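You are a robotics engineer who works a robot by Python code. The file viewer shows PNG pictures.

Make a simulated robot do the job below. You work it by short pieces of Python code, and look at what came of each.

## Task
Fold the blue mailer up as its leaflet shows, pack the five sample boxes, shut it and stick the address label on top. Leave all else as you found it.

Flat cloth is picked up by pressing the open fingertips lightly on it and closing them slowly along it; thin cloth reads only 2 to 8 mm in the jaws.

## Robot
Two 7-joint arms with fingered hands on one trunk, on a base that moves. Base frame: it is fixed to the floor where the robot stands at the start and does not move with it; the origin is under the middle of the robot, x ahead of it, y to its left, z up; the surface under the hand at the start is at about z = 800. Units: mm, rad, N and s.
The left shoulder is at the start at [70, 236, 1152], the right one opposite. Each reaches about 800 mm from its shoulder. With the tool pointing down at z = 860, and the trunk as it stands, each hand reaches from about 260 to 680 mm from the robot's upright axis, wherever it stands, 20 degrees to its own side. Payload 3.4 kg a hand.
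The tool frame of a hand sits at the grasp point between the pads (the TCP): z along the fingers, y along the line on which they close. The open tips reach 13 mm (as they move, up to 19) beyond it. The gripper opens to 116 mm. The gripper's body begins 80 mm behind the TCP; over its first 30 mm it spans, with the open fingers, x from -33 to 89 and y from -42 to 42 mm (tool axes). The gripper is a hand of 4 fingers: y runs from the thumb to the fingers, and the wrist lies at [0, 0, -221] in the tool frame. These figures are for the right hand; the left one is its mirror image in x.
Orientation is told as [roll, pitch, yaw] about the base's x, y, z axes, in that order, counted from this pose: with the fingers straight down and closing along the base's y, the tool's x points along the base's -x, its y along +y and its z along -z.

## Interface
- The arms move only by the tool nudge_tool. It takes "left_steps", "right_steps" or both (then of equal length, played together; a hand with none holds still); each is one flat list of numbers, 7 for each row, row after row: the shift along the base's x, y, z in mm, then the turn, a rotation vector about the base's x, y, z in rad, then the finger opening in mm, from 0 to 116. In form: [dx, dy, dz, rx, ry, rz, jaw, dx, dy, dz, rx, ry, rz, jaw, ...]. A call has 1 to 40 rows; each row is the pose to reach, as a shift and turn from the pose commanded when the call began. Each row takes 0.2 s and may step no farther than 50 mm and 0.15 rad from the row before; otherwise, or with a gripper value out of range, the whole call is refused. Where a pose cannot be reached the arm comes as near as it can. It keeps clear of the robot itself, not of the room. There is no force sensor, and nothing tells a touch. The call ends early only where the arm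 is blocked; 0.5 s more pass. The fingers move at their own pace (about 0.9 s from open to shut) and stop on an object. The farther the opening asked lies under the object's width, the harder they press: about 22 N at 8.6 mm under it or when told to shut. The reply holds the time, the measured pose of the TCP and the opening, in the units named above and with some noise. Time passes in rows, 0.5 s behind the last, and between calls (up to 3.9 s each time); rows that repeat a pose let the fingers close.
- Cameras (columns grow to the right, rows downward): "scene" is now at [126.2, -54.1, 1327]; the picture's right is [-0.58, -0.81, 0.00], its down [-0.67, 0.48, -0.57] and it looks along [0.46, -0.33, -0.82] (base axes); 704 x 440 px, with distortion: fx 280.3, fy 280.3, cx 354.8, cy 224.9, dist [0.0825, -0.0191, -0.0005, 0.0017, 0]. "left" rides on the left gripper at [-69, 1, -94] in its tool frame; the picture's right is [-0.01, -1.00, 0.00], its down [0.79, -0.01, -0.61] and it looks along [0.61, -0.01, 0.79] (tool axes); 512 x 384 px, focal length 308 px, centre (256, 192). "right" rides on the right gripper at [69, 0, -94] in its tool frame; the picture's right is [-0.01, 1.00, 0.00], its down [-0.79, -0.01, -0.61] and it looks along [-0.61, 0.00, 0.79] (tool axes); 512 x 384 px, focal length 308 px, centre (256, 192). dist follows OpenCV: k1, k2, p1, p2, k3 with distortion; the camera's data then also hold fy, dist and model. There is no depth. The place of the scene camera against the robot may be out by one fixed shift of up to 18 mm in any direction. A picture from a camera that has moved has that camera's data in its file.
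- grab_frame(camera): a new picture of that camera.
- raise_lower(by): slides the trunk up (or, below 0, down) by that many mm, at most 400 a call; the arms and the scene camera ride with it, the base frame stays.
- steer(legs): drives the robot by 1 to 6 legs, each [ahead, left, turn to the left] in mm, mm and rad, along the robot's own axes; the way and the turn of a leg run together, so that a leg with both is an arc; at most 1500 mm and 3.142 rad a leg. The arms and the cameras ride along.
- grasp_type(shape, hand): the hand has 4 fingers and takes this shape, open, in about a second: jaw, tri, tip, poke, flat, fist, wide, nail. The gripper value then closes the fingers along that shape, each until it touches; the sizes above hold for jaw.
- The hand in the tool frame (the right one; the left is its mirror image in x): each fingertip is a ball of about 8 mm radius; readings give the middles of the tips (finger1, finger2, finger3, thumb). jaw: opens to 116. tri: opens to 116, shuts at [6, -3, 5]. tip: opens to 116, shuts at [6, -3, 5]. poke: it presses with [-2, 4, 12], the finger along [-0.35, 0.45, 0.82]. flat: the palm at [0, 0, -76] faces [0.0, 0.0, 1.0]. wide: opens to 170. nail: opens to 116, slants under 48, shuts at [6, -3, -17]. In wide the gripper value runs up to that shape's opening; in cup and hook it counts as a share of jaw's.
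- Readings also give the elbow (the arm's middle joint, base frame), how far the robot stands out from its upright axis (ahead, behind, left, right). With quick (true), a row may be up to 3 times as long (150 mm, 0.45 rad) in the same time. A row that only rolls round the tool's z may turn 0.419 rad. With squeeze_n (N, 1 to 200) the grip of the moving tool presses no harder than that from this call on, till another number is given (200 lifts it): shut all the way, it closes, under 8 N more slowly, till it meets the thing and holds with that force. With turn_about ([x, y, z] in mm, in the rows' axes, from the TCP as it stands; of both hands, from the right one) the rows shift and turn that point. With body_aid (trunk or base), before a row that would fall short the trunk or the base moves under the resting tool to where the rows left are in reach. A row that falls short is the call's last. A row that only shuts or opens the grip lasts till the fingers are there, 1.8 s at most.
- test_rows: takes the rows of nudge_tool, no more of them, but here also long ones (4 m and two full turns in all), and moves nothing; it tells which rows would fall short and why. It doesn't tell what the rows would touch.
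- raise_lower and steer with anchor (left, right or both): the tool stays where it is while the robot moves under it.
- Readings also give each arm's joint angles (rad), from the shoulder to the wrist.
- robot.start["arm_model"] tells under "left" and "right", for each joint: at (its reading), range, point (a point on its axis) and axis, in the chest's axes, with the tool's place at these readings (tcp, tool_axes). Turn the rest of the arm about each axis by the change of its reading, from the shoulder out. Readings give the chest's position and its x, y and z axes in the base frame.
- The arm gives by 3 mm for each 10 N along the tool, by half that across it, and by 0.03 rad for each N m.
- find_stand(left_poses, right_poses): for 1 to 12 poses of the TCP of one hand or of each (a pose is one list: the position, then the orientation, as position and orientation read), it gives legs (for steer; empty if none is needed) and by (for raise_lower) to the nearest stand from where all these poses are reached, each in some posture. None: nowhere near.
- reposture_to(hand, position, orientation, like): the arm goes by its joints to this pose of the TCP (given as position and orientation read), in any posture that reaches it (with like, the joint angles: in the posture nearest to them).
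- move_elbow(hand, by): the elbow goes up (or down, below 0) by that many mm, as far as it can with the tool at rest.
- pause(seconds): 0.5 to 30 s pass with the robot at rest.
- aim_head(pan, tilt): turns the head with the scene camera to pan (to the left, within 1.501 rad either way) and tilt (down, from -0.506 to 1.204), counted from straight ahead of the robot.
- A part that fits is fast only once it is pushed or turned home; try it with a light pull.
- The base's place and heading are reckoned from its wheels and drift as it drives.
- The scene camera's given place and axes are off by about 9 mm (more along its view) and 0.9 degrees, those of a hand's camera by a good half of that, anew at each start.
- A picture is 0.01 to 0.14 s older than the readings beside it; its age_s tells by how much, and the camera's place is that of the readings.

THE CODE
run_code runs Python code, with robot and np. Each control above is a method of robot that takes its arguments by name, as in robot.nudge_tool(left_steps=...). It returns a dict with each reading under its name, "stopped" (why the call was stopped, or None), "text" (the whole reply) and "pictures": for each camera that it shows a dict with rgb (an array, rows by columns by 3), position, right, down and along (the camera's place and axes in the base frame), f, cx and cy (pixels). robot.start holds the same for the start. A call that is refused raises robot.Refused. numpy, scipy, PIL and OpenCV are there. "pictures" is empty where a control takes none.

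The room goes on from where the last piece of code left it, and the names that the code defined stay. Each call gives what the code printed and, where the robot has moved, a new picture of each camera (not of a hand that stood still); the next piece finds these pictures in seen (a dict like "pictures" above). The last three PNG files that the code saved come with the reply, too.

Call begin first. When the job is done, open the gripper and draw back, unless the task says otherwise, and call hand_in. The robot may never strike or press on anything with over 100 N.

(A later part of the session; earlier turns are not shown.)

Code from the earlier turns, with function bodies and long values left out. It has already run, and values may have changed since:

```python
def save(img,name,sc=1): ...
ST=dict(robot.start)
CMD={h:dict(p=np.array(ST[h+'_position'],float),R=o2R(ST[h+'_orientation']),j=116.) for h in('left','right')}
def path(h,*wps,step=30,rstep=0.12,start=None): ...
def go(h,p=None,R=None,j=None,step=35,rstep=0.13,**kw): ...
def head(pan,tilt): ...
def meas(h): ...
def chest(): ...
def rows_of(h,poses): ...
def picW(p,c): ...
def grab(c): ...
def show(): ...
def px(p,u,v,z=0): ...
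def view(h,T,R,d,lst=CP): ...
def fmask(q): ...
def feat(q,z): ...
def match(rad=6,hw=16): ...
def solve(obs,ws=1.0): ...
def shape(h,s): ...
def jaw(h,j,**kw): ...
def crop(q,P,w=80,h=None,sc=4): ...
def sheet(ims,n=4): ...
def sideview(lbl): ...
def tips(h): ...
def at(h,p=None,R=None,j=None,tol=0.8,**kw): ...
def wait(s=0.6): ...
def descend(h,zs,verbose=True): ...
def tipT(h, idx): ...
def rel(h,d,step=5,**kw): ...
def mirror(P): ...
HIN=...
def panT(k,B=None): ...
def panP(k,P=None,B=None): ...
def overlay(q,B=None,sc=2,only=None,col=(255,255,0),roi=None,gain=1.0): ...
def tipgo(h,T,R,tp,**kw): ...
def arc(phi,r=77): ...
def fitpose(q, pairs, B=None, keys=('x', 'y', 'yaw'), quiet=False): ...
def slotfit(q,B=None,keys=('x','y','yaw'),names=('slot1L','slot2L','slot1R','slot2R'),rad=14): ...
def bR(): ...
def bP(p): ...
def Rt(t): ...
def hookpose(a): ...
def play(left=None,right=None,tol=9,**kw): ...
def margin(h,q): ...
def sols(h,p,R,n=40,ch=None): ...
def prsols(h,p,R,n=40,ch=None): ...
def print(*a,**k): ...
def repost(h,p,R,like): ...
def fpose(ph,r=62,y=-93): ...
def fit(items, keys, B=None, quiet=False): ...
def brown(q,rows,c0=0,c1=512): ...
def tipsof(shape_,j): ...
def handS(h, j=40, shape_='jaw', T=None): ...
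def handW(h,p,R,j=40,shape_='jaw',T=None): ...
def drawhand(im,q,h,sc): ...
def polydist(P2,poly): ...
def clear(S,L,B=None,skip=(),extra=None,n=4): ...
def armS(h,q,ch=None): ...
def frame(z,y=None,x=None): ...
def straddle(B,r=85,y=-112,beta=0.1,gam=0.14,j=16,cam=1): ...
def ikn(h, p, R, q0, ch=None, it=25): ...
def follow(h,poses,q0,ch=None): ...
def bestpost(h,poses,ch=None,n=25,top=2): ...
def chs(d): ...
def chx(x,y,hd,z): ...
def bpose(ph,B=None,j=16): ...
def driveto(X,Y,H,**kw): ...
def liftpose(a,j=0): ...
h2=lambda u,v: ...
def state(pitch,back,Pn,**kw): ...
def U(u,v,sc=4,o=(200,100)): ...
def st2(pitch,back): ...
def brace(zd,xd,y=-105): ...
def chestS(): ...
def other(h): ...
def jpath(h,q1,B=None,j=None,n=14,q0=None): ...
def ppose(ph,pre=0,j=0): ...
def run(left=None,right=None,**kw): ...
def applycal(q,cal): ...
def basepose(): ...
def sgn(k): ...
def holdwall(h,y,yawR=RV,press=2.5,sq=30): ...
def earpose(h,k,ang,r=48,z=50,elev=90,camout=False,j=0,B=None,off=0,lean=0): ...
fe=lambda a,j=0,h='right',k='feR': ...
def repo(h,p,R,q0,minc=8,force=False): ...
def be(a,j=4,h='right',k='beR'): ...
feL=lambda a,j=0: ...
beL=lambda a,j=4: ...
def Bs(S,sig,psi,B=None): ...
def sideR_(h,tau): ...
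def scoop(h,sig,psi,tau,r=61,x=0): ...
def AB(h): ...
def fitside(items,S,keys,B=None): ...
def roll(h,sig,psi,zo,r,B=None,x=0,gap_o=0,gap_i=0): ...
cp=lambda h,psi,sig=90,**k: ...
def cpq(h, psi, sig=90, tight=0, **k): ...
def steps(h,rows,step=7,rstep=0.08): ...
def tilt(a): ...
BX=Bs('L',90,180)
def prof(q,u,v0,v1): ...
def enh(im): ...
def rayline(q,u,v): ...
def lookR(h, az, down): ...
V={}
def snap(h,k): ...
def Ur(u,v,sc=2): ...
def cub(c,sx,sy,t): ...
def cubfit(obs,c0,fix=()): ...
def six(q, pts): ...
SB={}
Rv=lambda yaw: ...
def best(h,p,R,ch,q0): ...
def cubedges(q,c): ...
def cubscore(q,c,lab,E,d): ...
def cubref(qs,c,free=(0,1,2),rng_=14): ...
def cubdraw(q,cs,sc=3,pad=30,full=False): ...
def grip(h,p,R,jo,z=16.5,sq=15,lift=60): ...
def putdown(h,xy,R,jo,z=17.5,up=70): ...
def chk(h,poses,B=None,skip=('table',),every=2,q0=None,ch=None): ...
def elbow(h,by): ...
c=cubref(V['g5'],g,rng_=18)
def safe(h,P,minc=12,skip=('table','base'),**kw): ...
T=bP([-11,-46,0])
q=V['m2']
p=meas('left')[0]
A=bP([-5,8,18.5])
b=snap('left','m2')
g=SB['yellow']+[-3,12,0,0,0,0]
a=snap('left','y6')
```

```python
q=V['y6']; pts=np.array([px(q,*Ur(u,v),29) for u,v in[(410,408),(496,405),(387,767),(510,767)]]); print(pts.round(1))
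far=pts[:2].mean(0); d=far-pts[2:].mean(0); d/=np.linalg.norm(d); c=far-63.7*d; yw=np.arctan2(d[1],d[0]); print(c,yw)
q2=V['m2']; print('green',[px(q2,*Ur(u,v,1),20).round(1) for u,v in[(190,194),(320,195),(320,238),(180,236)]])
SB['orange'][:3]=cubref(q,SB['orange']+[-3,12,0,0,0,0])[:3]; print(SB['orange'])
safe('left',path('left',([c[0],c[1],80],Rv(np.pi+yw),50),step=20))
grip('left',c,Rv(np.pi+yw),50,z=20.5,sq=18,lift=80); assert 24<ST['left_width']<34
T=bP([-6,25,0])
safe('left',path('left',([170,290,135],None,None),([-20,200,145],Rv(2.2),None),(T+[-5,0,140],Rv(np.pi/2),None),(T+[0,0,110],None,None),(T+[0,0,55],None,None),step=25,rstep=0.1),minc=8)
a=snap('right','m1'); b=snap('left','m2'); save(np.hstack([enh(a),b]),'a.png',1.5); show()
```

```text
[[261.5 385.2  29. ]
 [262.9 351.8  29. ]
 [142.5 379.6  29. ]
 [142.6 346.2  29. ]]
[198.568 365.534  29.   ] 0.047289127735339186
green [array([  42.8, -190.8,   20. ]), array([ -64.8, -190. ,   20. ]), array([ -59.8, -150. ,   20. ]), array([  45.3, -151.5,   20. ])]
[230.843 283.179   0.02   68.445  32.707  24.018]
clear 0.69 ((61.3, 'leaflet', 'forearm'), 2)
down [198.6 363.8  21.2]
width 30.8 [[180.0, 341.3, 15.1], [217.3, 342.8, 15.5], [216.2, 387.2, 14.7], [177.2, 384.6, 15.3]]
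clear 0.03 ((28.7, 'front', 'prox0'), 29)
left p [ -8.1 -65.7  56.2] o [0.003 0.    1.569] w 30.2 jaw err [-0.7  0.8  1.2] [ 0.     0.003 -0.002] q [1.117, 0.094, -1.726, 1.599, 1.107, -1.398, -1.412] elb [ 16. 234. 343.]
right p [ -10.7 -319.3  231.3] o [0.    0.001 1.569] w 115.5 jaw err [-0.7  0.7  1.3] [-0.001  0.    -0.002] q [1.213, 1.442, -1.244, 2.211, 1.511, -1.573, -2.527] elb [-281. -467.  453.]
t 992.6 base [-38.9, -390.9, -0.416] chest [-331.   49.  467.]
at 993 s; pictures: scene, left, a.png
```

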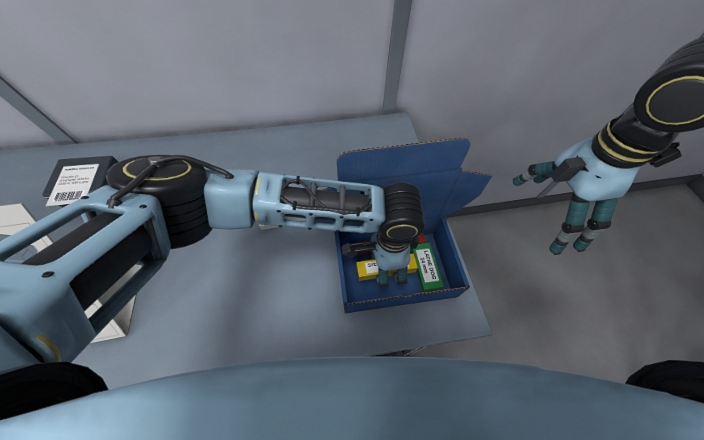

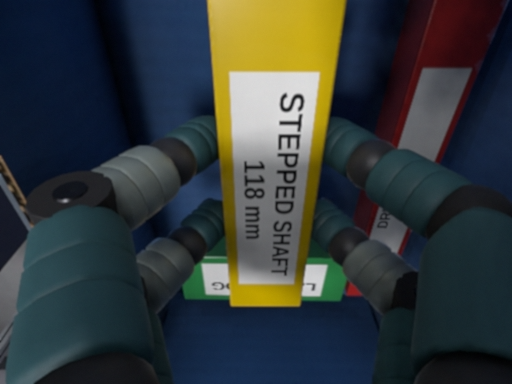

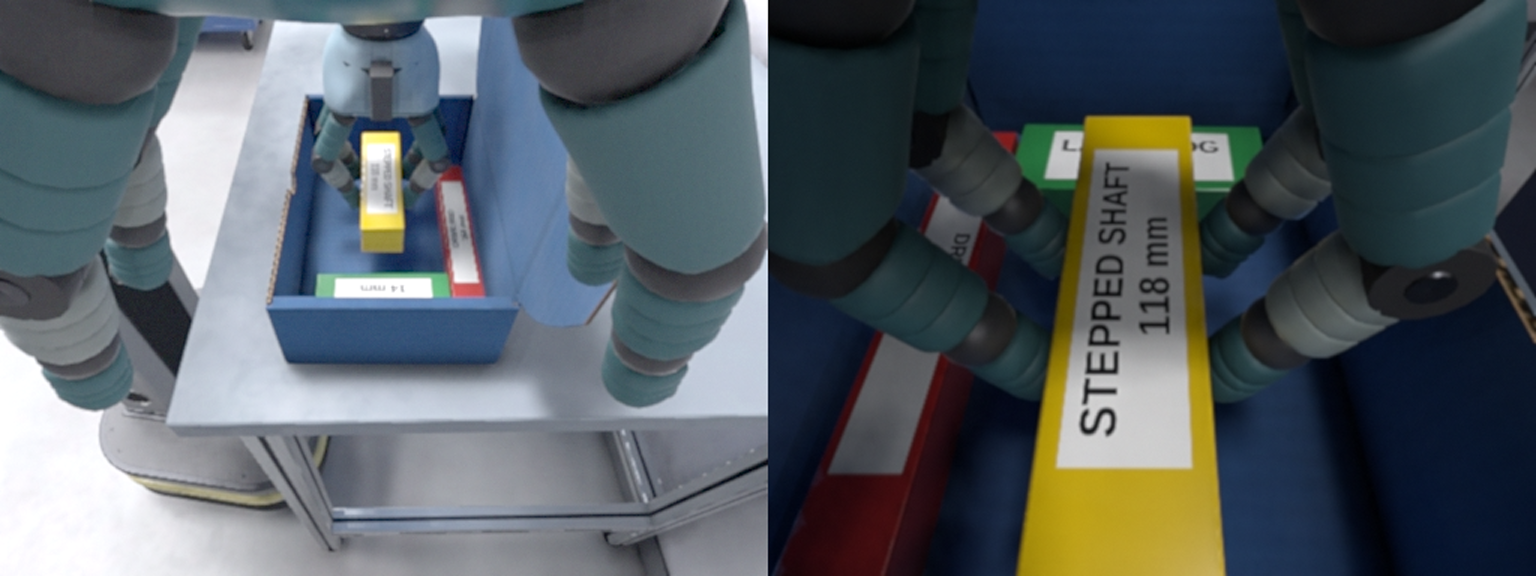

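```python
T=bP([-6,18,0])
putdown('left',T,Rv(np.pi/2),44,z=24.3,up=0.1)
rel('left',[0,0,30],step=10); rel('left',[-5,0,72],step=20)
A=np.array([-7.5-17-8-19-3.0,T[1],20.5]); print(A)
P=path('left',([A[0]+15,A[1],130],Rv(np.pi),60),(A+[0,0,105],None,None),(A+[0,0,20],None,None),step=20)
print(chk('left',P+path('left',(A,None,None),start=P[-1]),skip=('table','base')))
a=snap('right','m1'); b=snap('left','m2'); save(np.hstack([enh(a),b]),'a.png',1.5)
```

```text
set [ -7.4 -73.1  24.9]
[-54.5   -73.479  20.5  ]
(0.42, [((-0.4, 'front', 'prox3'), 20), ((-0.4, 'front', 'prox3'), 20)])
at 1000 s; pictures: scene, left, a.png
```

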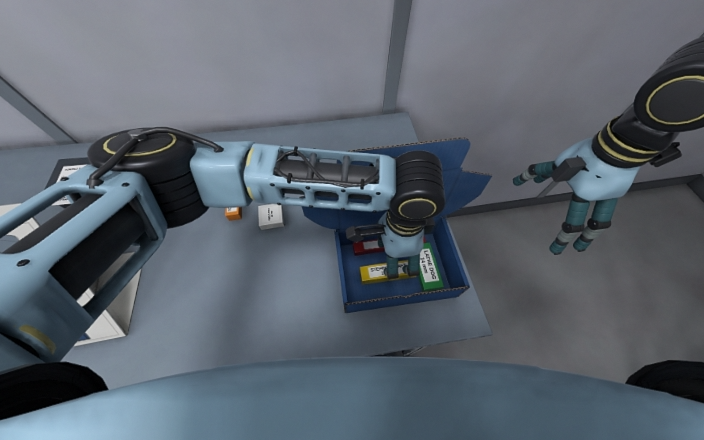

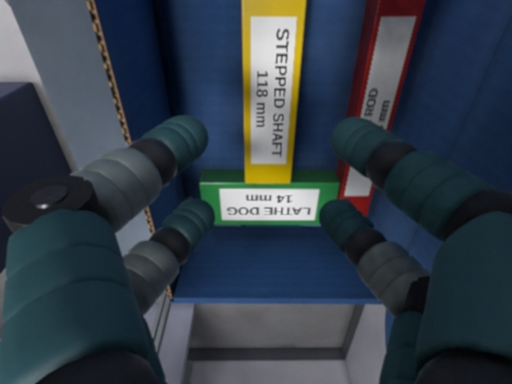

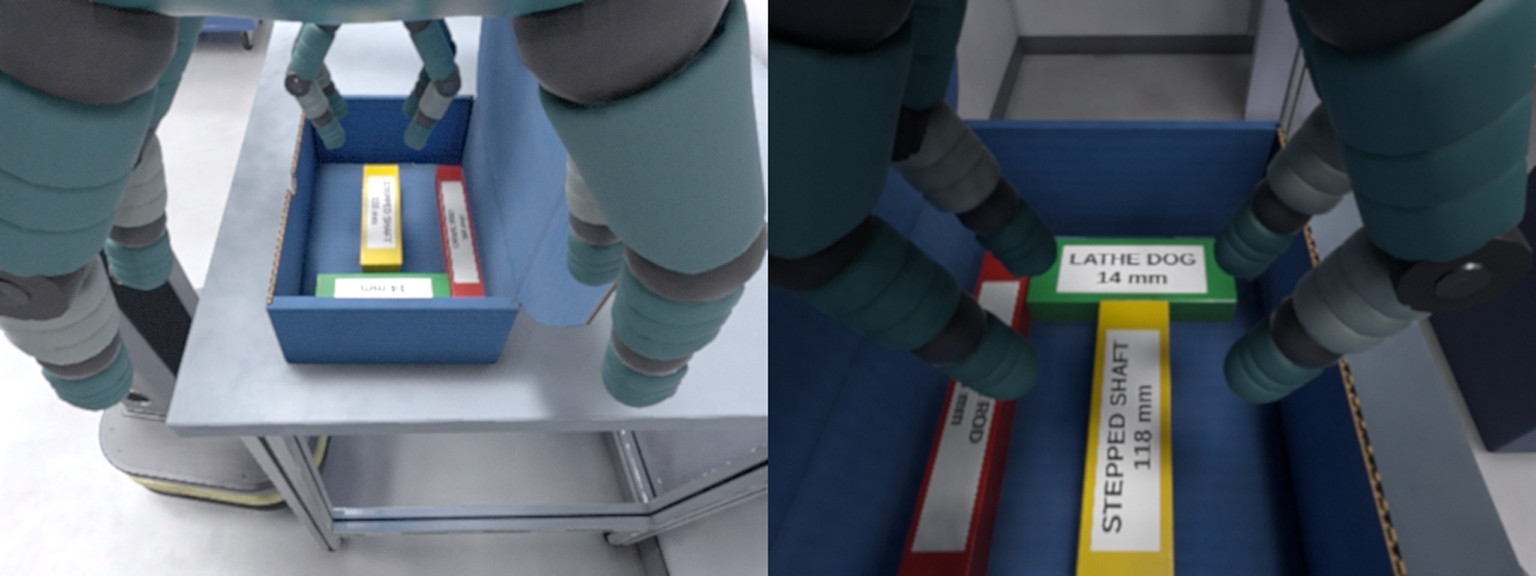

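```python
p=np.array([-7.4,-73.1,0])
go('left',p+[0,0,60],step=22); at('left',p+[0,0,27],step=12); jaw('left',0,squeeze_n=15); wait(0.5); print(ST['left_width'])
rel('left',[0,0,3],step=3); rel('left',[16,0,0],step=4); rel('left',[0,0,-3],step=3); print(meas('left')[0].round(1)); xg=meas('left')[0][0]
jaw('left',41); wait(0.5); rel('left',[-1,0,30],step=10); rel('left',[-15,0,72],step=20)
A=np.array([xg-17-8-19-7.0,p[1],20.5]); print(A)
P=path('left',([A[0]+15,A[1],130],Rv(np.pi),60),(A+[0,0,105],None,None),(A+[0,0,14],None,None),step=20)
safe('left',P,minc=6)
a=snap('right','m1'); b=snap('left','m2'); save(np.hstack([enh(a),b]),'a.png',1.5); print(np.round(tips('left'),1))
```

```text
30.6
[  8.9 -75.   26.2]
[-42.135 -73.1    20.5  ]
clear 0.43 ((12.2, 'front', 'prox3'), 19)
[[ -61.1 -113.8   30.4]
 [ -22.5 -114.7   30.2]
 [ -22.8  -37.8   29.6]
 [ -61.   -36.9   29.1]]
at 1018 s; pictures: scene, left, a.png
```

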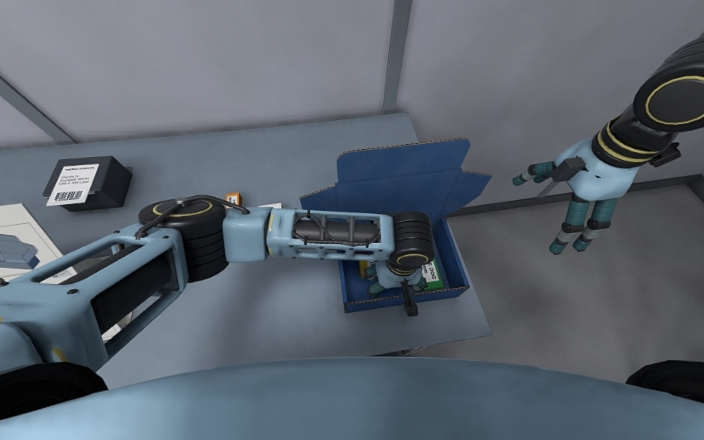

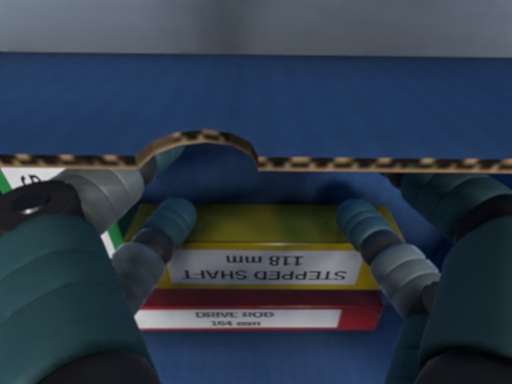

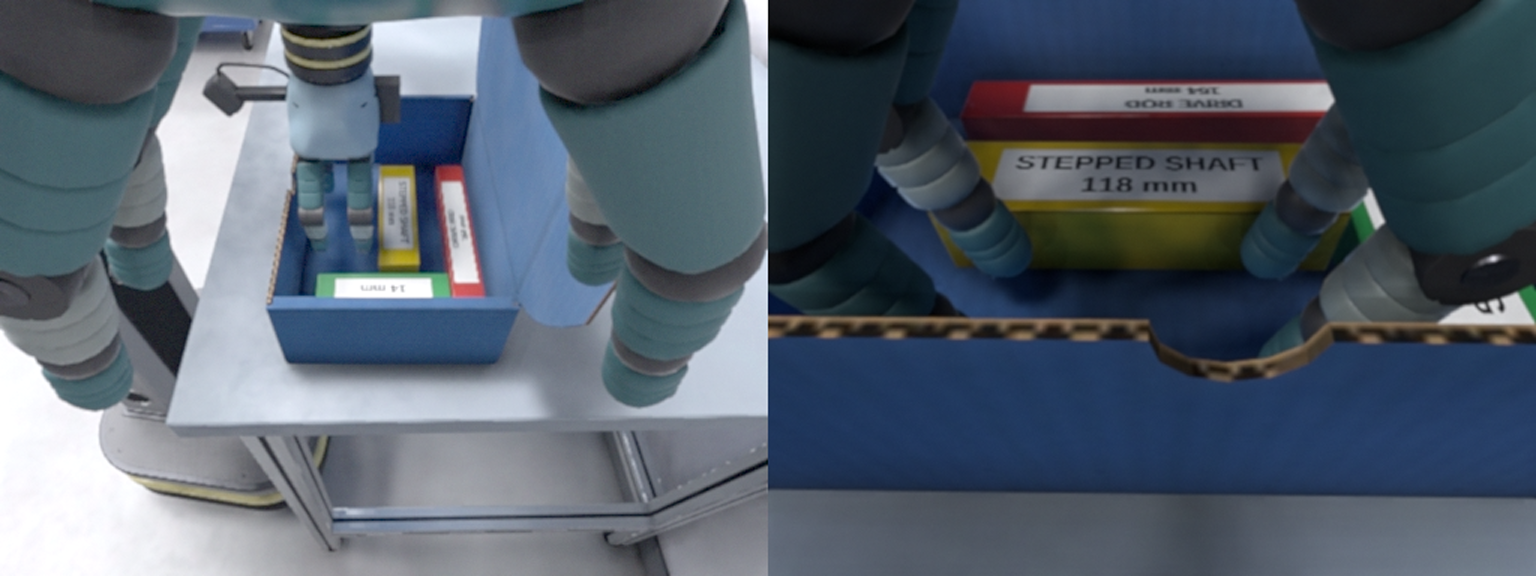

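```python
rel('left',[0,0,-14],step=7); print(meas('left')[0].round(1)); rel('left',[32,0,0],step=4); print(meas('left')[0].round(1)); rel('left',[-10,0,5],step=10); rel('left',[0,0,110],step=22)
a=snap('right','m1'); b=snap('left','m2'); save(np.hstack([enh(a),b]),'b.png',1)
g=SB['white']+[-3,14,0,0,0,0]
safe('left',path('left',([-20,200,150],None,None),([g[0]-10,g[1]+12,100],Rv(np.pi),76),step=28))
a=snap('left','w4'); c=cubref(V['w4'],g,rng_=10); print(c.round(2)); save(cubdraw(V['w4'],[c],2,full=True),'a.png')
```

```text
[-43.4 -75.7  20.2]
[-10.9 -75.2  22.4]
clear 0.03 ((40.9, 'wingL', 'prox0'), 14)
[187.19 190.28   1.6   58.62  60.52  20.5 ]
at 1030 s; pictures: scene, left, b.png, a.png
```

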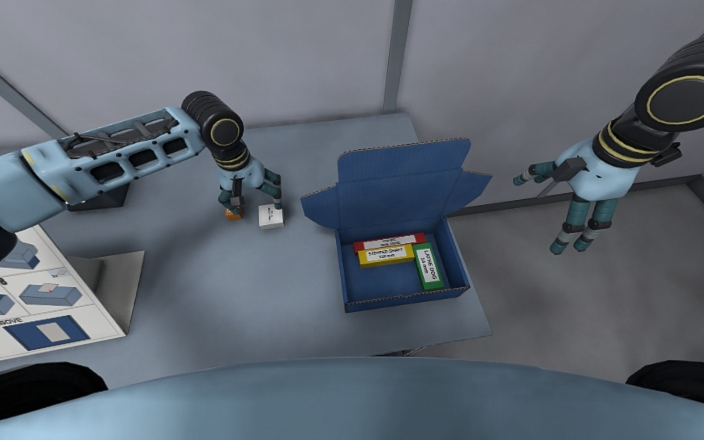

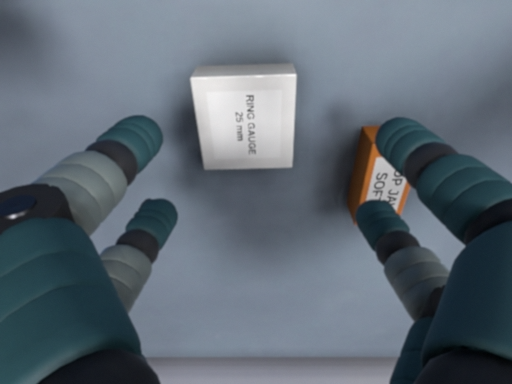

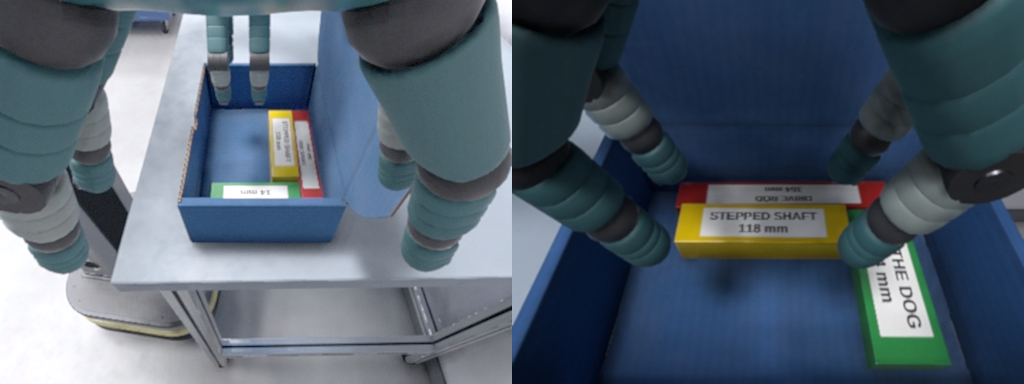

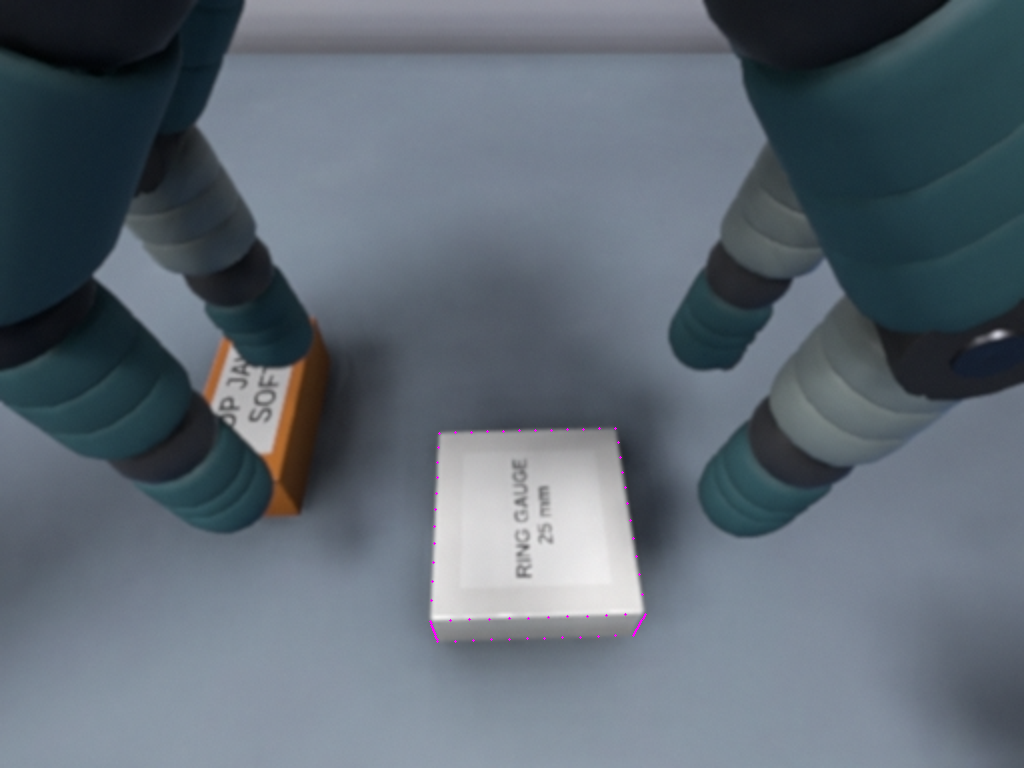

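```python
q2=V['m2']; print('yellow front',px(q2,*Ur(170,258,1),3).round(1),px(q2,*Ur(320,258,1),3).round(1),'green left',px(q2,*Ur(359,365,1),20).round(1))
R=Rv(c[2]+np.pi/2)
go('left',[c[0],c[1],80],R,76)
grip('left',c,R,76,z=17,sq=15,lift=80); assert 48<ST['left_width']<60
T=bP([-20,48,0])
safe('left',path('left',([150,215,135],None,None),([-20,200,145],Rv(np.pi),None),(T+[-5,0,140],None,None),(T+[0,0,110],None,None),(T+[0,0,50],None,None),step=25,rstep=0.1),minc=8)
a=snap('right','m1'); b=snap('left','m2'); save(np.hstack([enh(a),b]),'a.png',1.5); show()
```

```text
yellow front [ 13.7 -12.    3. ] [  13.6 -130.8    3. ] green left [ -63.3 -141.5   20. ]
down [187.  191.5  16.7]
width 51.7 [[168.9, 155.1, 12.4], [206.5, 156.5, 12.7], [205.1, 224.8, 11.6], [167.6, 224.3, 12.3]]
clear 0.03 ((20.4, 'innerL', 'prox2'), 24)
left p [-18.7 -43.3  49.2] o [-0.006 -0.004  3.137] w 51.7 jaw err [ 2.6  0.1 -0.8] [ 0.006  0.004 -0.005] q [0.939, 0.18, -1.59, 1.698, 0.937, -1.529, 0.113] elb [ -9. 262. 302.]
right p [ -10.  -319.7  229.8] o [0.    0.001 1.569] w 115.5 jaw err [ 0.   0.3 -0.2] [-0.001  0.    -0.002] q [1.216, 1.442, -1.241, 2.211, 1.517, -1.58, -2.527] elb [-280. -467.  454.]
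t 1044.0 base [-38.9, -390.9, -0.416] chest [-329.   47.  465.]
at 1044 s; pictures: scene, left, a.png
```

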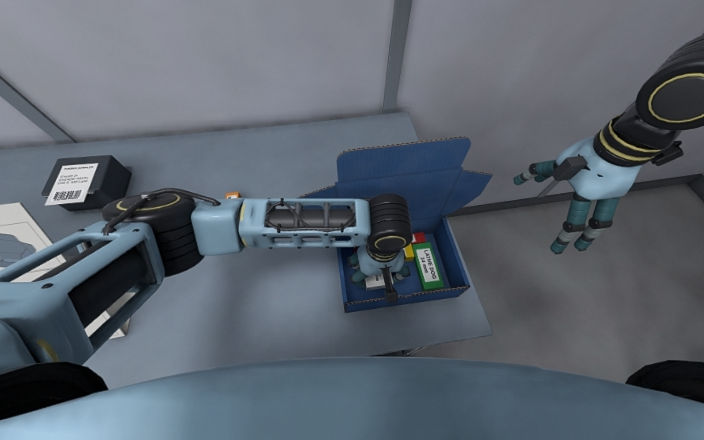

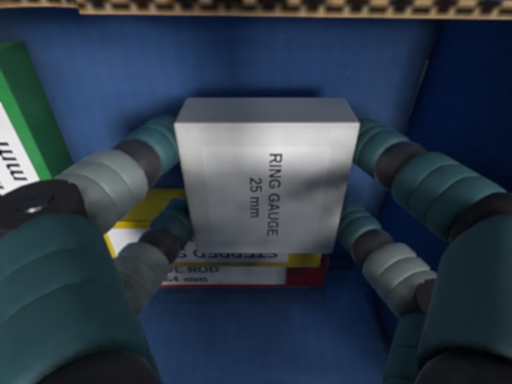

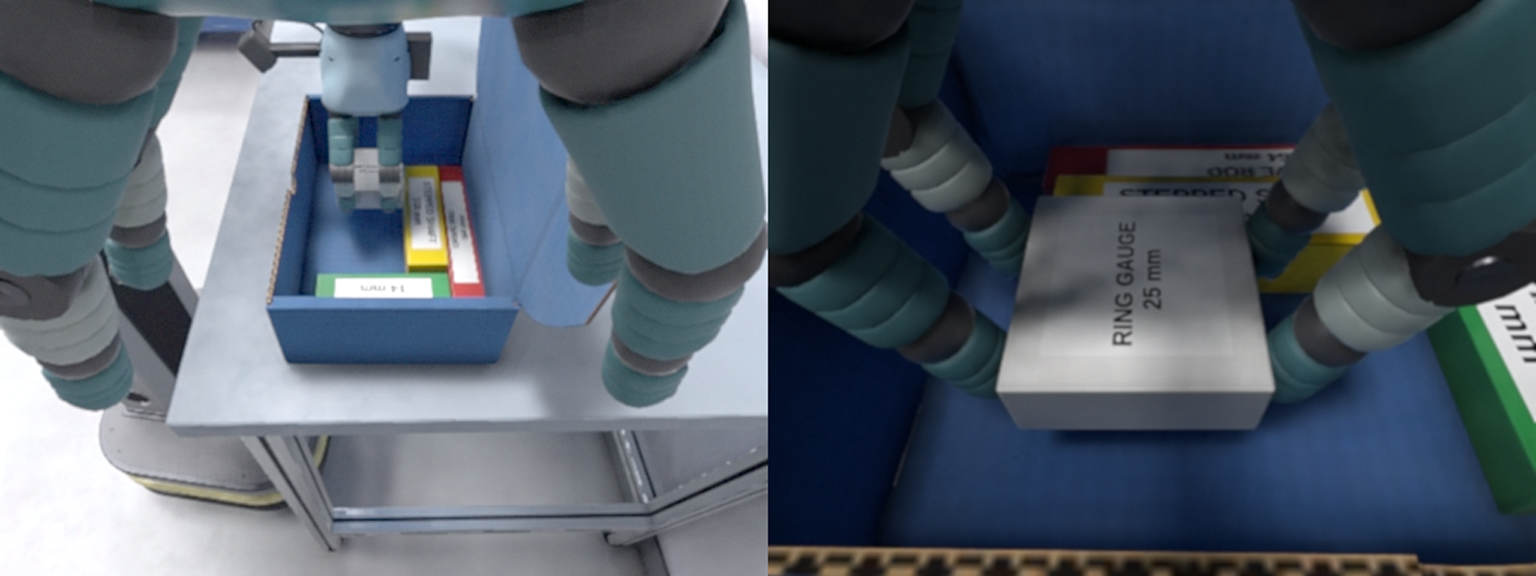

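```python
T=np.array([-23,-44.5,0])
putdown('left',T,Rv(np.pi),66,z=20.3,up=0.1)
rel('left',[0,-1,32],step=10)
go('left',[T[0]-1,-91.5-11,55],j=6,step=15); wait(0.5)
at('left',[T[0]-1,-91.5-11,36],step=10); go('left',CMD['left']['p']+[0,0,-14],step=7); print(np.round(tips('left'),1))
rel('left',[0,28,0],step=4); print(np.round(tips('left'),1))
rel('left',[0,-12,5],step=10); rel('left',[0,0,110],step=22); go('left',j=70)
a=snap('right','m1'); b=snap('left','m2'); save(np.hstack([enh(a),b]),'a.png',1.5); show()
```

```text
set [-24.7 -45.3  18.6]
[[ -44.6 -110.8   17.7]
 [  -7.  -111.8   18. ]
 [  -6.6  -89.8   16.5]
 [ -44.7  -89.9   16.7]]
[[-43.6 -82.5  19.1]
 [ -6.  -83.5  19.5]
 [ -5.7 -62.6  18.3]
 [-43.4 -59.6  18.3]]
left p [-24.6 -85.1 137.5] o [-0.004 -0.002  3.136] w 69.8 jaw err [-0.6  1.4  0.5] [ 0.004  0.002 -0.006] q [1.038, 0.033, -1.463, 1.702, 1.051, -1.716, 0.175] elb [  6. 216. 331.]
right p [ -10.1 -319.7  229.9] o [0.    0.001 1.569] w 115.5 jaw err [-0.1  0.3 -0.1] [-0.001  0.    -0.002] q [1.213, 1.442, -1.244, 2.211, 1.511, -1.574, -2.527] elb [-276. -468.  451.]
t 1060.9 base [-38.9, -390.9, -0.416] chest [-331.   48.  467.]
at 1061 s; pictures: scene, left, a.png
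```

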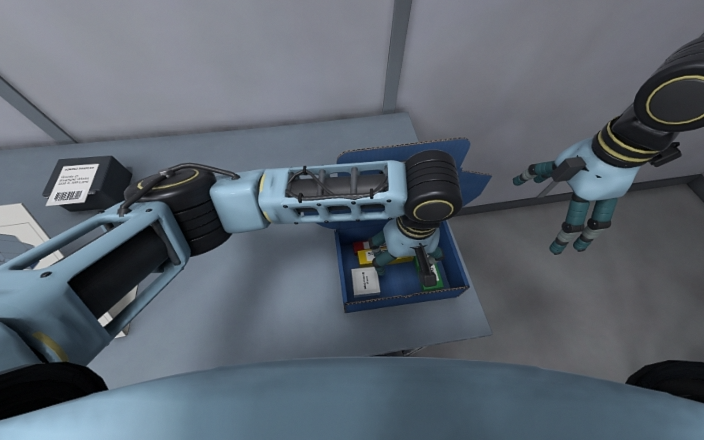

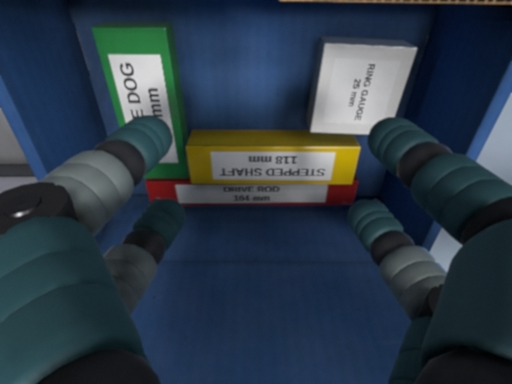

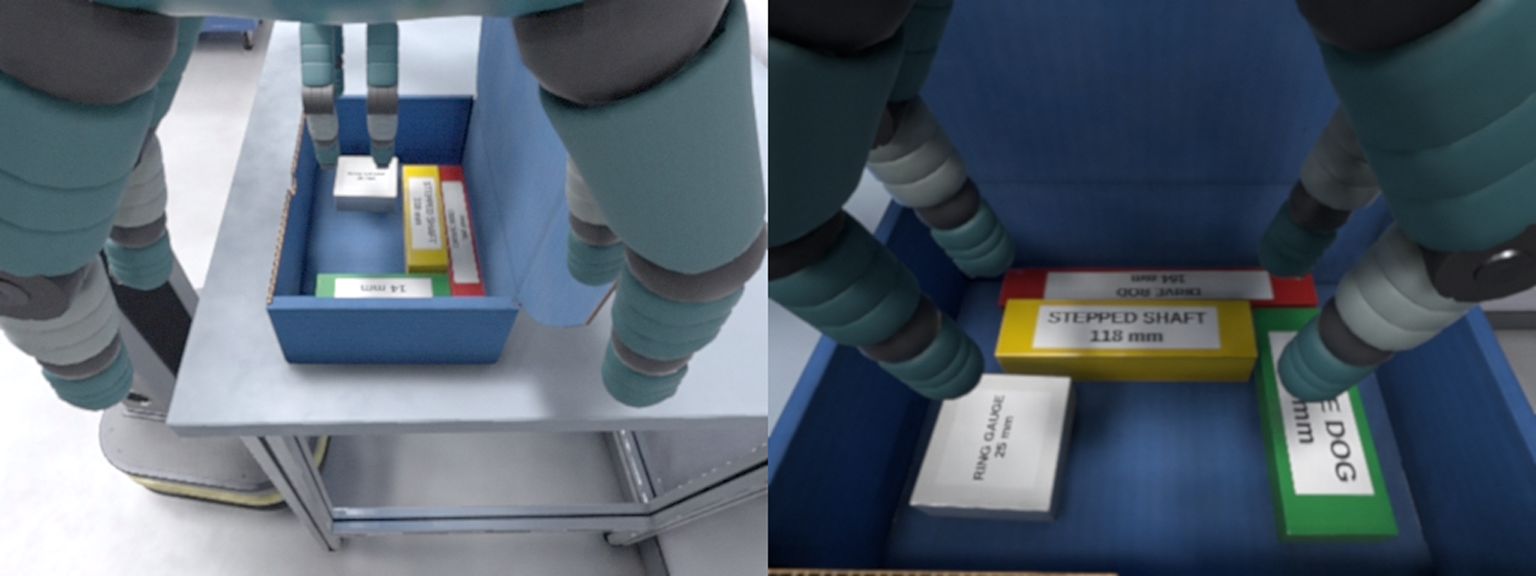

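```python
q2=V['m2']
print('white',[px(q2,u,v,23.5).round(1) for u,v in[(323,43),(417,47),(310,132)]]); print('green',[px(q2,u,v,20).round(1) for u,v in[(93,28),(167,28),(180,178)]]); print('wall feet',px(q2,75,30,3).round(1),px(q2,425,40,3).round(1))
g=SB['orange']
safe('left',path('left',([-20,200,150],None,None),([g[0]-30,g[1]-10,120],None,60),([g[0]-5,g[1],90],Rv(np.pi),56),step=28))
a=snap('left','o4'); c=cubref(V['o4'],g,rng_=4); print(c.round(2)); save(cubdraw(V['o4'],[c],2,full=True),'b.png')
assert np.linalg.norm(c[:2]-g[:2])<5
R=Rv(c[2]+np.pi)
grip('left',c,R,52,z=19,sq=15,lift=80); assert 24<ST['left_width']<34
T=np.array([-27,-97,0])
safe('left',path('left',([150,235,135],None,None),([-20,200,145],Rv(np.pi),None),(T+[-5,0,140],None,None),(T+[0,0,110],None,None),(T+[0,0,55],None,None),step=25,rstep=0.1),minc=8)
a=snap('right','m1'); b=snap('left','m2'); save(np.hstack([enh(a),b]),'a.png',1.5); show()
```

```text
white [array([-55.1, -45.3,  23.5]), array([-52.7,  13.8,  23.5]), array([  5.1, -47. ,  23.5])]
green [array([ -63. , -186.5,   20. ]), array([ -63. , -141.3,   20. ]), array([  48.2, -149.9,   20. ])]
wall feet [ -59.1 -206.7    3. ] [-52.8  27.8   3. ]
clear 0.03 ((46.1, 'sideL', 'tip3'), 2)
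[230.57 284.06   0.02  68.44  32.71  24.02]
down [229.5 285.3  18.7]
width 27.6 [[212.3, 262.9, 12.5], [249.8, 264.1, 13.7], [249.0, 306.2, 12.2], [211.9, 306.0, 13.2]]
clear 0.03 ((28.2, 'front', 'tip3'), 28)
left p [-30.1 -97.7  54.8] o [-0.003  0.002  3.136] w 27.3 jaw err [-3.1 -0.7 -0.2] [ 0.003 -0.002 -0.006] q [0.942, -0.01, -1.588, 1.522, 0.941, -1.536, 0.126] elb [-16. 210. 304.]
right p [ -10.5 -319.8  229.5] o [0.    0.001 1.569] w 115.5 jaw err [-0.5  0.2 -0.5] [-0.001  0.    -0.002] q [1.215, 1.442, -1.243, 2.211, 1.513, -1.576, -2.527] elb [-278. -469.  456.]
t 1081.5 base [-38.9, -390.9, -0.416] chest [-331.   48.  466.]
at 1081 s; pictures: scene, left, b.png, a.png
```

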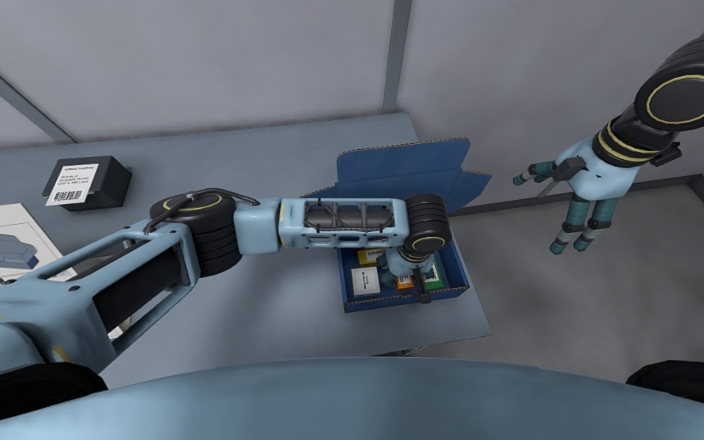

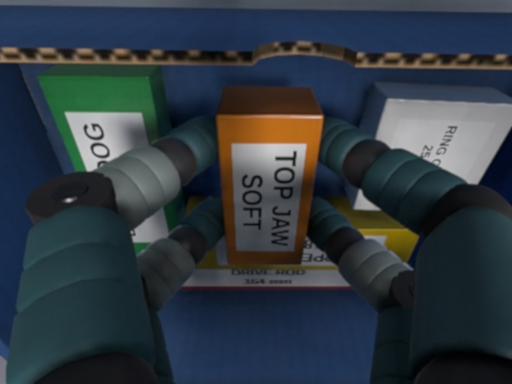

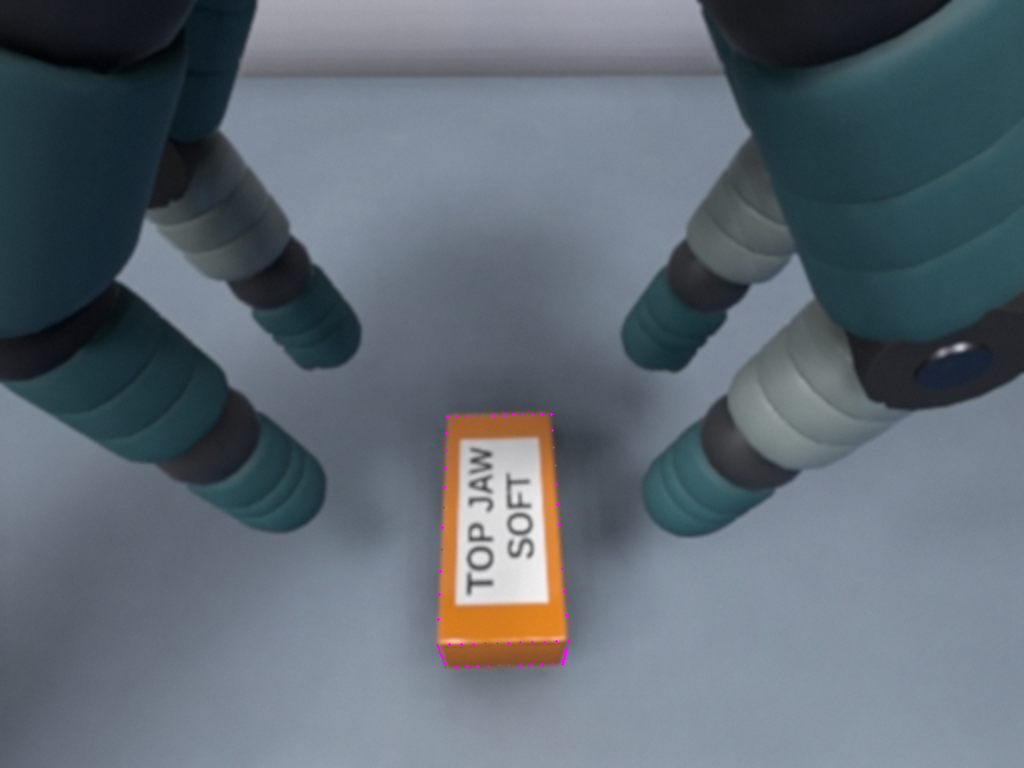

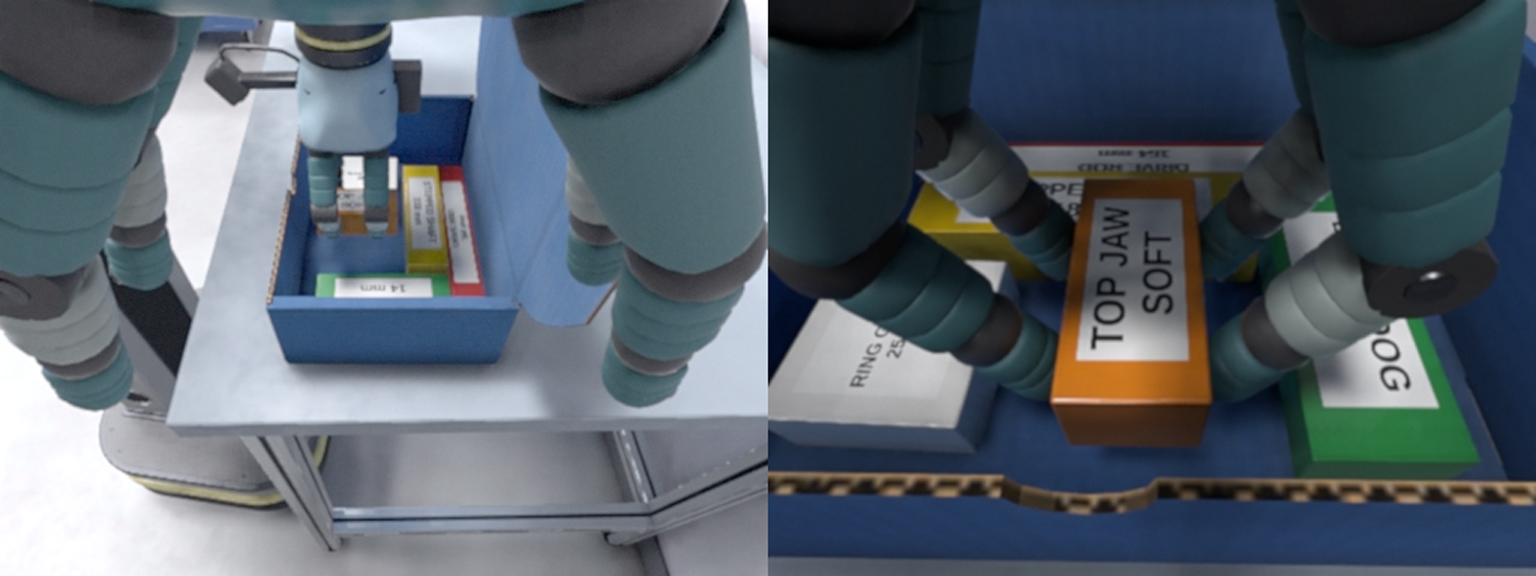

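```python
putdown('left',(-27,-95),Rv(np.pi),40,z=22.3,up=0.1)
rel('left',[0,0,35],step=10); rel('left',[0,0,90],step=22); go('left',j=116)
a=snap('right','m1'); b=snap('left','m2'); save(np.hstack([enh(a),b]),'a.png',1.5); show()
```

```text
set [-26.7 -94.5  22.2]
left p [-26.9 -95.9 145.7] o [-0.003  0.002  3.138] w 115.9 jaw err [ 0.1 -0.9 -2.9] [ 0.003 -0.002 -0.004] q [1.059, -0.009, -1.457, 1.674, 1.065, -1.726, 0.188] elb [  5. 205. 336.]
right p [ -10.6 -319.7  229.5] o [0.    0.001 1.569] w 115.5 jaw err [-0.6  0.3 -0.5] [-0.001  0.    -0.002] q [1.213, 1.44, -1.244, 2.211, 1.511, -1.574, -2.527] elb [-278. -469.  456.]
t 1090.6 base [-38.9, -390.9, -0.416] chest [-331.   48.  466.]
at 1091 s; pictures: scene, left, a.png
```

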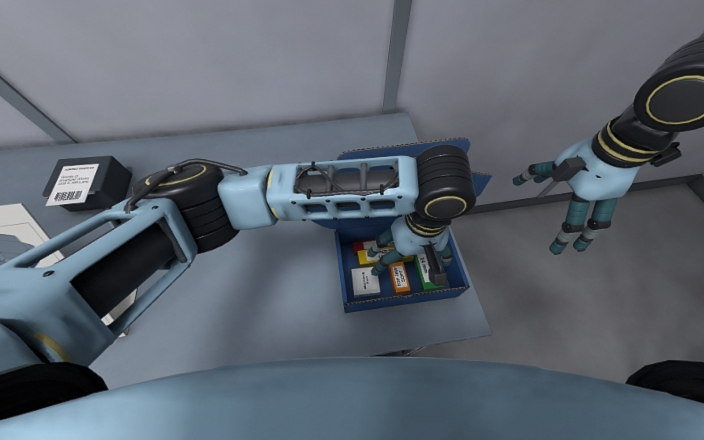

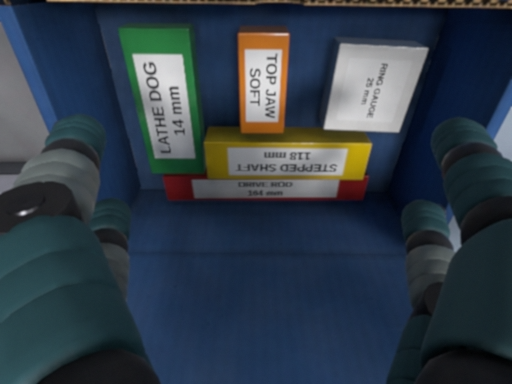

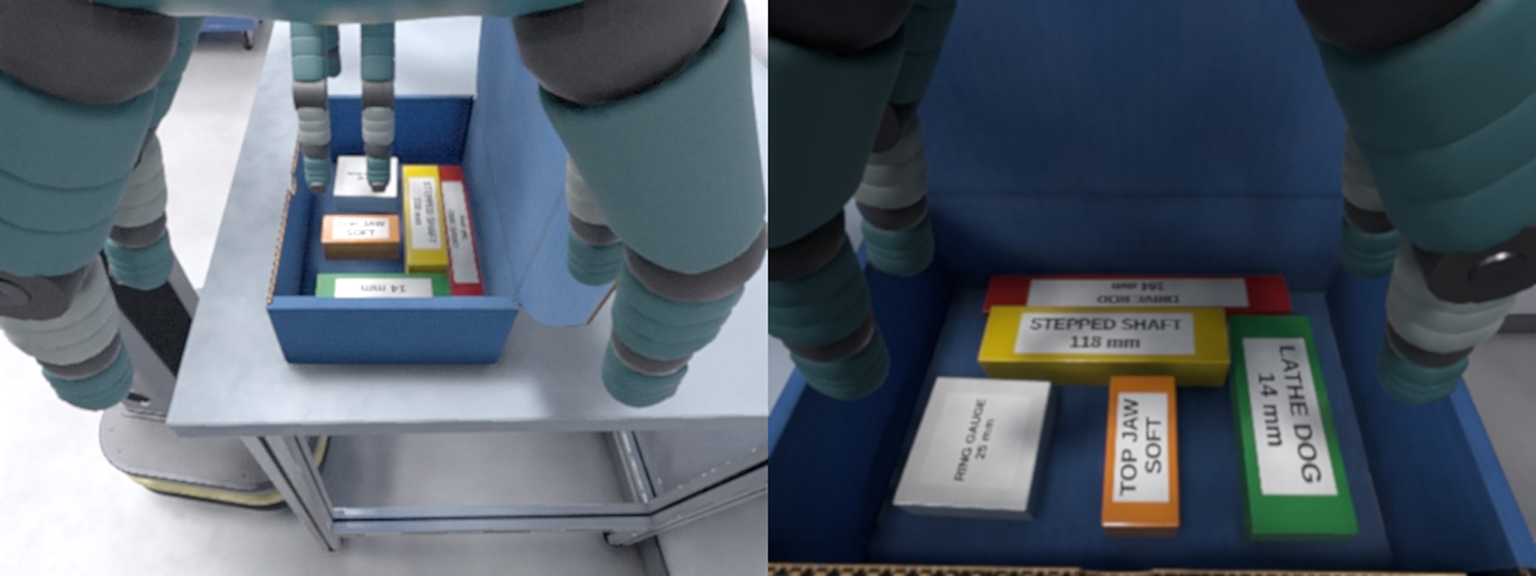

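```python
print(HIN['wingL'],HIN['wingR'],HIN['lid'],HIN['tuck'])
def wingpose(h,B,w=41,a=276):
    s=1 if h=='left' else -1; k='wingL' if s>0 else 'wingR'; R,t=panT(k,B)
    zt=-R[:,0]; out=s*R[:,1]; Rt=frame(zt,x=-out if h=='left' else out)
    tip=R@np.array([a,s*(114.5+w),0])+t
    return tip-5*zt,Rt
def wingseq(h,B0,psis,thetas,j=0):
    out=[];Bs_=[]
    for ps,th in zip(psis,thetas):
        B=dict(B0,wingL=ps,wingR=ps,lid=th); p,R=wingpose(h,B); out.append((p,R,j)); Bs_.append(B)
    return out,Bs_
psis=list(np.linspace(0,96,17))+[96]*14; ths=[-2.5]*17+list(np.linspace(-2.5,54,15)[1:])
for h in('left','right'):
    P,Bs_=wingseq(h,BX,psis,ths); print(h,P[0][0].round(),P[16][0].round(),P[-1][0].round())
    for X,z in((-430,480),(-470,480),(-470,420),(-500,420),(-470,540)):
        ch=chx(X+5,-92,0,z); o=[(round(m,2),Q[[0,16,-1]].round(1).tolist()) for m,Q in bestpost(h,P,ch,n=14,top=6) if Q[0][5]<0]
        print(X,z,o[:1])
for i in(0,8,16,22,30):
    S,L=handW('left',*wingseq('left',BX,psis,ths,3)[0][i]); print(i,clear(S,L,Bs_[i],skip=('wingL',),n=3))
```

```text
('lid', (0, 114.5), (1, 0)) ('lid', (0, -114.5), (-1, 0)) ('back', (161, 0), (0, -1)) ('lid', (320, 0), (0, -1))
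left [ 88.  64. 200.] [ 47.  19. 202.] [-39.  19. 119.]
-430 480 []
-470 480 []
-470 420 [(np.float64(0.16), [[1.4, 0.5, -1.4, 1.2, 1.4, -1.7, -2.4], [1.7, 0.5, -1.7, 1.4, 1.7, -1.5, -0.5], [1.4, 0.7, -2.2, 2.3, 0.1, -1.5, 0.6]])]
-500 420 []
-470 540 [(np.float64(0.31), [[1.0, 0.3, -1.0, 1.1, 1.0, -1.7, -2.5], [1.2, 0.4, -1.3, 1.3, 1.2, -1.6, -0.6], [0.7, 0.7, -1.8, 2.0, -0.3, -1.3, 0.3]])]
right [  87. -247.  200.] [  46. -202.  202.] [ -40. -202.  119.]
-430 480 [(np.float64(0.17), [[1.8, 0.5, -2.0, 1.5, 1.8, -1.3, -2.3], [1.8, 0.5, -2.1, 1.6, 1.8, -1.2, -0.4], [1.2, 0.6, -2.2, 2.3, -0.1, -1.6, 0.6]])]
-470 480 [(np.float64(0.28), [[1.2, 0.4, -1.1, 1.2, 1.2, -1.7, -2.4], [1.4, 0.5, -1.5, 1.4, 1.5, -1.5, -0.5], [1.1, 0.7, -2.0, 2.2, -0.1, -1.5, 0.5]])]
-470 420 [(np.float64(0.15), [[1.5, 0.5, -1.5, 1.2, 1.5, -1.7, -2.4], [1.7, 0.5, -1.7, 1.4, 1.7, -1.5, -0.5], [1.4, 0.7, -2.2, 2.3, 0.1, -1.5, 0.6]])]
-500 420 [(np.float64(0.24), [[1.9, 0.3, -2.3, 1.0, 2.3, -1.3, -2.6], [1.9, 0.3, -2.1, 1.3, 2.0, -1.3, -0.7], [1.5, 0.6, -2.2, 2.3, 0.2, -1.5, 0.6]])]
-470 540 [(np.float64(0.07), [[0.7, -0.0, -0.3, 1.1, 0.2, -1.9, -2.9], [0.9, 0.3, -0.9, 1.3, 0.9, -1.8, -0.7], [0.4, 0.7, -1.4, 2.0, -0.4, -1.3, 0.1]])]
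0 [(3.5, 'tuck', 'box'), (14.6, 'lid', 'tip1'), (106.8, 'back', 'tip1')]
8 [(3.3, 'tuck', 'box'), (14.6, 'lid', 'tip1'), (106.8, 'back', 'tip2')]
16 [(2.9, 'tuck', 'palm'), (6.4, 'lid', 'prox1'), (107.1, 'stripL', 'tip2')]
22 [(2.9, 'tuck', 'palm'), (6.4, 'lid', 'prox1'), (76.4, 'innerL', 'tip3')]
30 [(2.9, 'tuck', 'palm'), (6.4, 'lid', 'prox1'), (10.8, 'innerL', 'tip3')]
at 1091 s; pictures: none, as the robot has not moved
```

```python
safe('left',path('left',([-30,-60,190],None,None),([0,180,200],Rv(np.pi/2+0.2),None),step=28))
driveto(-470,45,-0.153); driveto(-470,-92,-0.153); driveto(-470,-92,0.0)
head(0,0.95); s=grab('scene'); save(overlay(s,BX,2),'s.png'); show()
```

```text
clear 0.06 ((34.8, 'wingL', 'tip2'), 8)
base [-465.602   51.013   -0.151]
base [-471.551  -89.981   -0.146]
base [-473.01   -91.099    0.008]
left p [-161.3   87.2  198.7] o [-0.003 -0.002  1.923] w 115.9 jaw err [-0.4  1.2 -0.2] [0. 0. 0.] q [1.285, 1.105, -1.475, 2.459, 1.363, -1.571, -1.445] elb [-258.  375.  427.]
right p [ -96.7 -407.   230.7] o [-0.002  0.004  1.721] w 115.5 jaw err [-0.6  0.4  1. ] [-0.002 -0.    -0.   ] q [1.213, 1.442, -1.244, 2.21, 1.513, -1.573, -2.529] elb [-340. -594.  452.]
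t 1100.0 base [-206.8, -486.3, -0.255] chest [-468.  -92.  467.]
at 1100 s; pictures: scene, right, left, s.png
```

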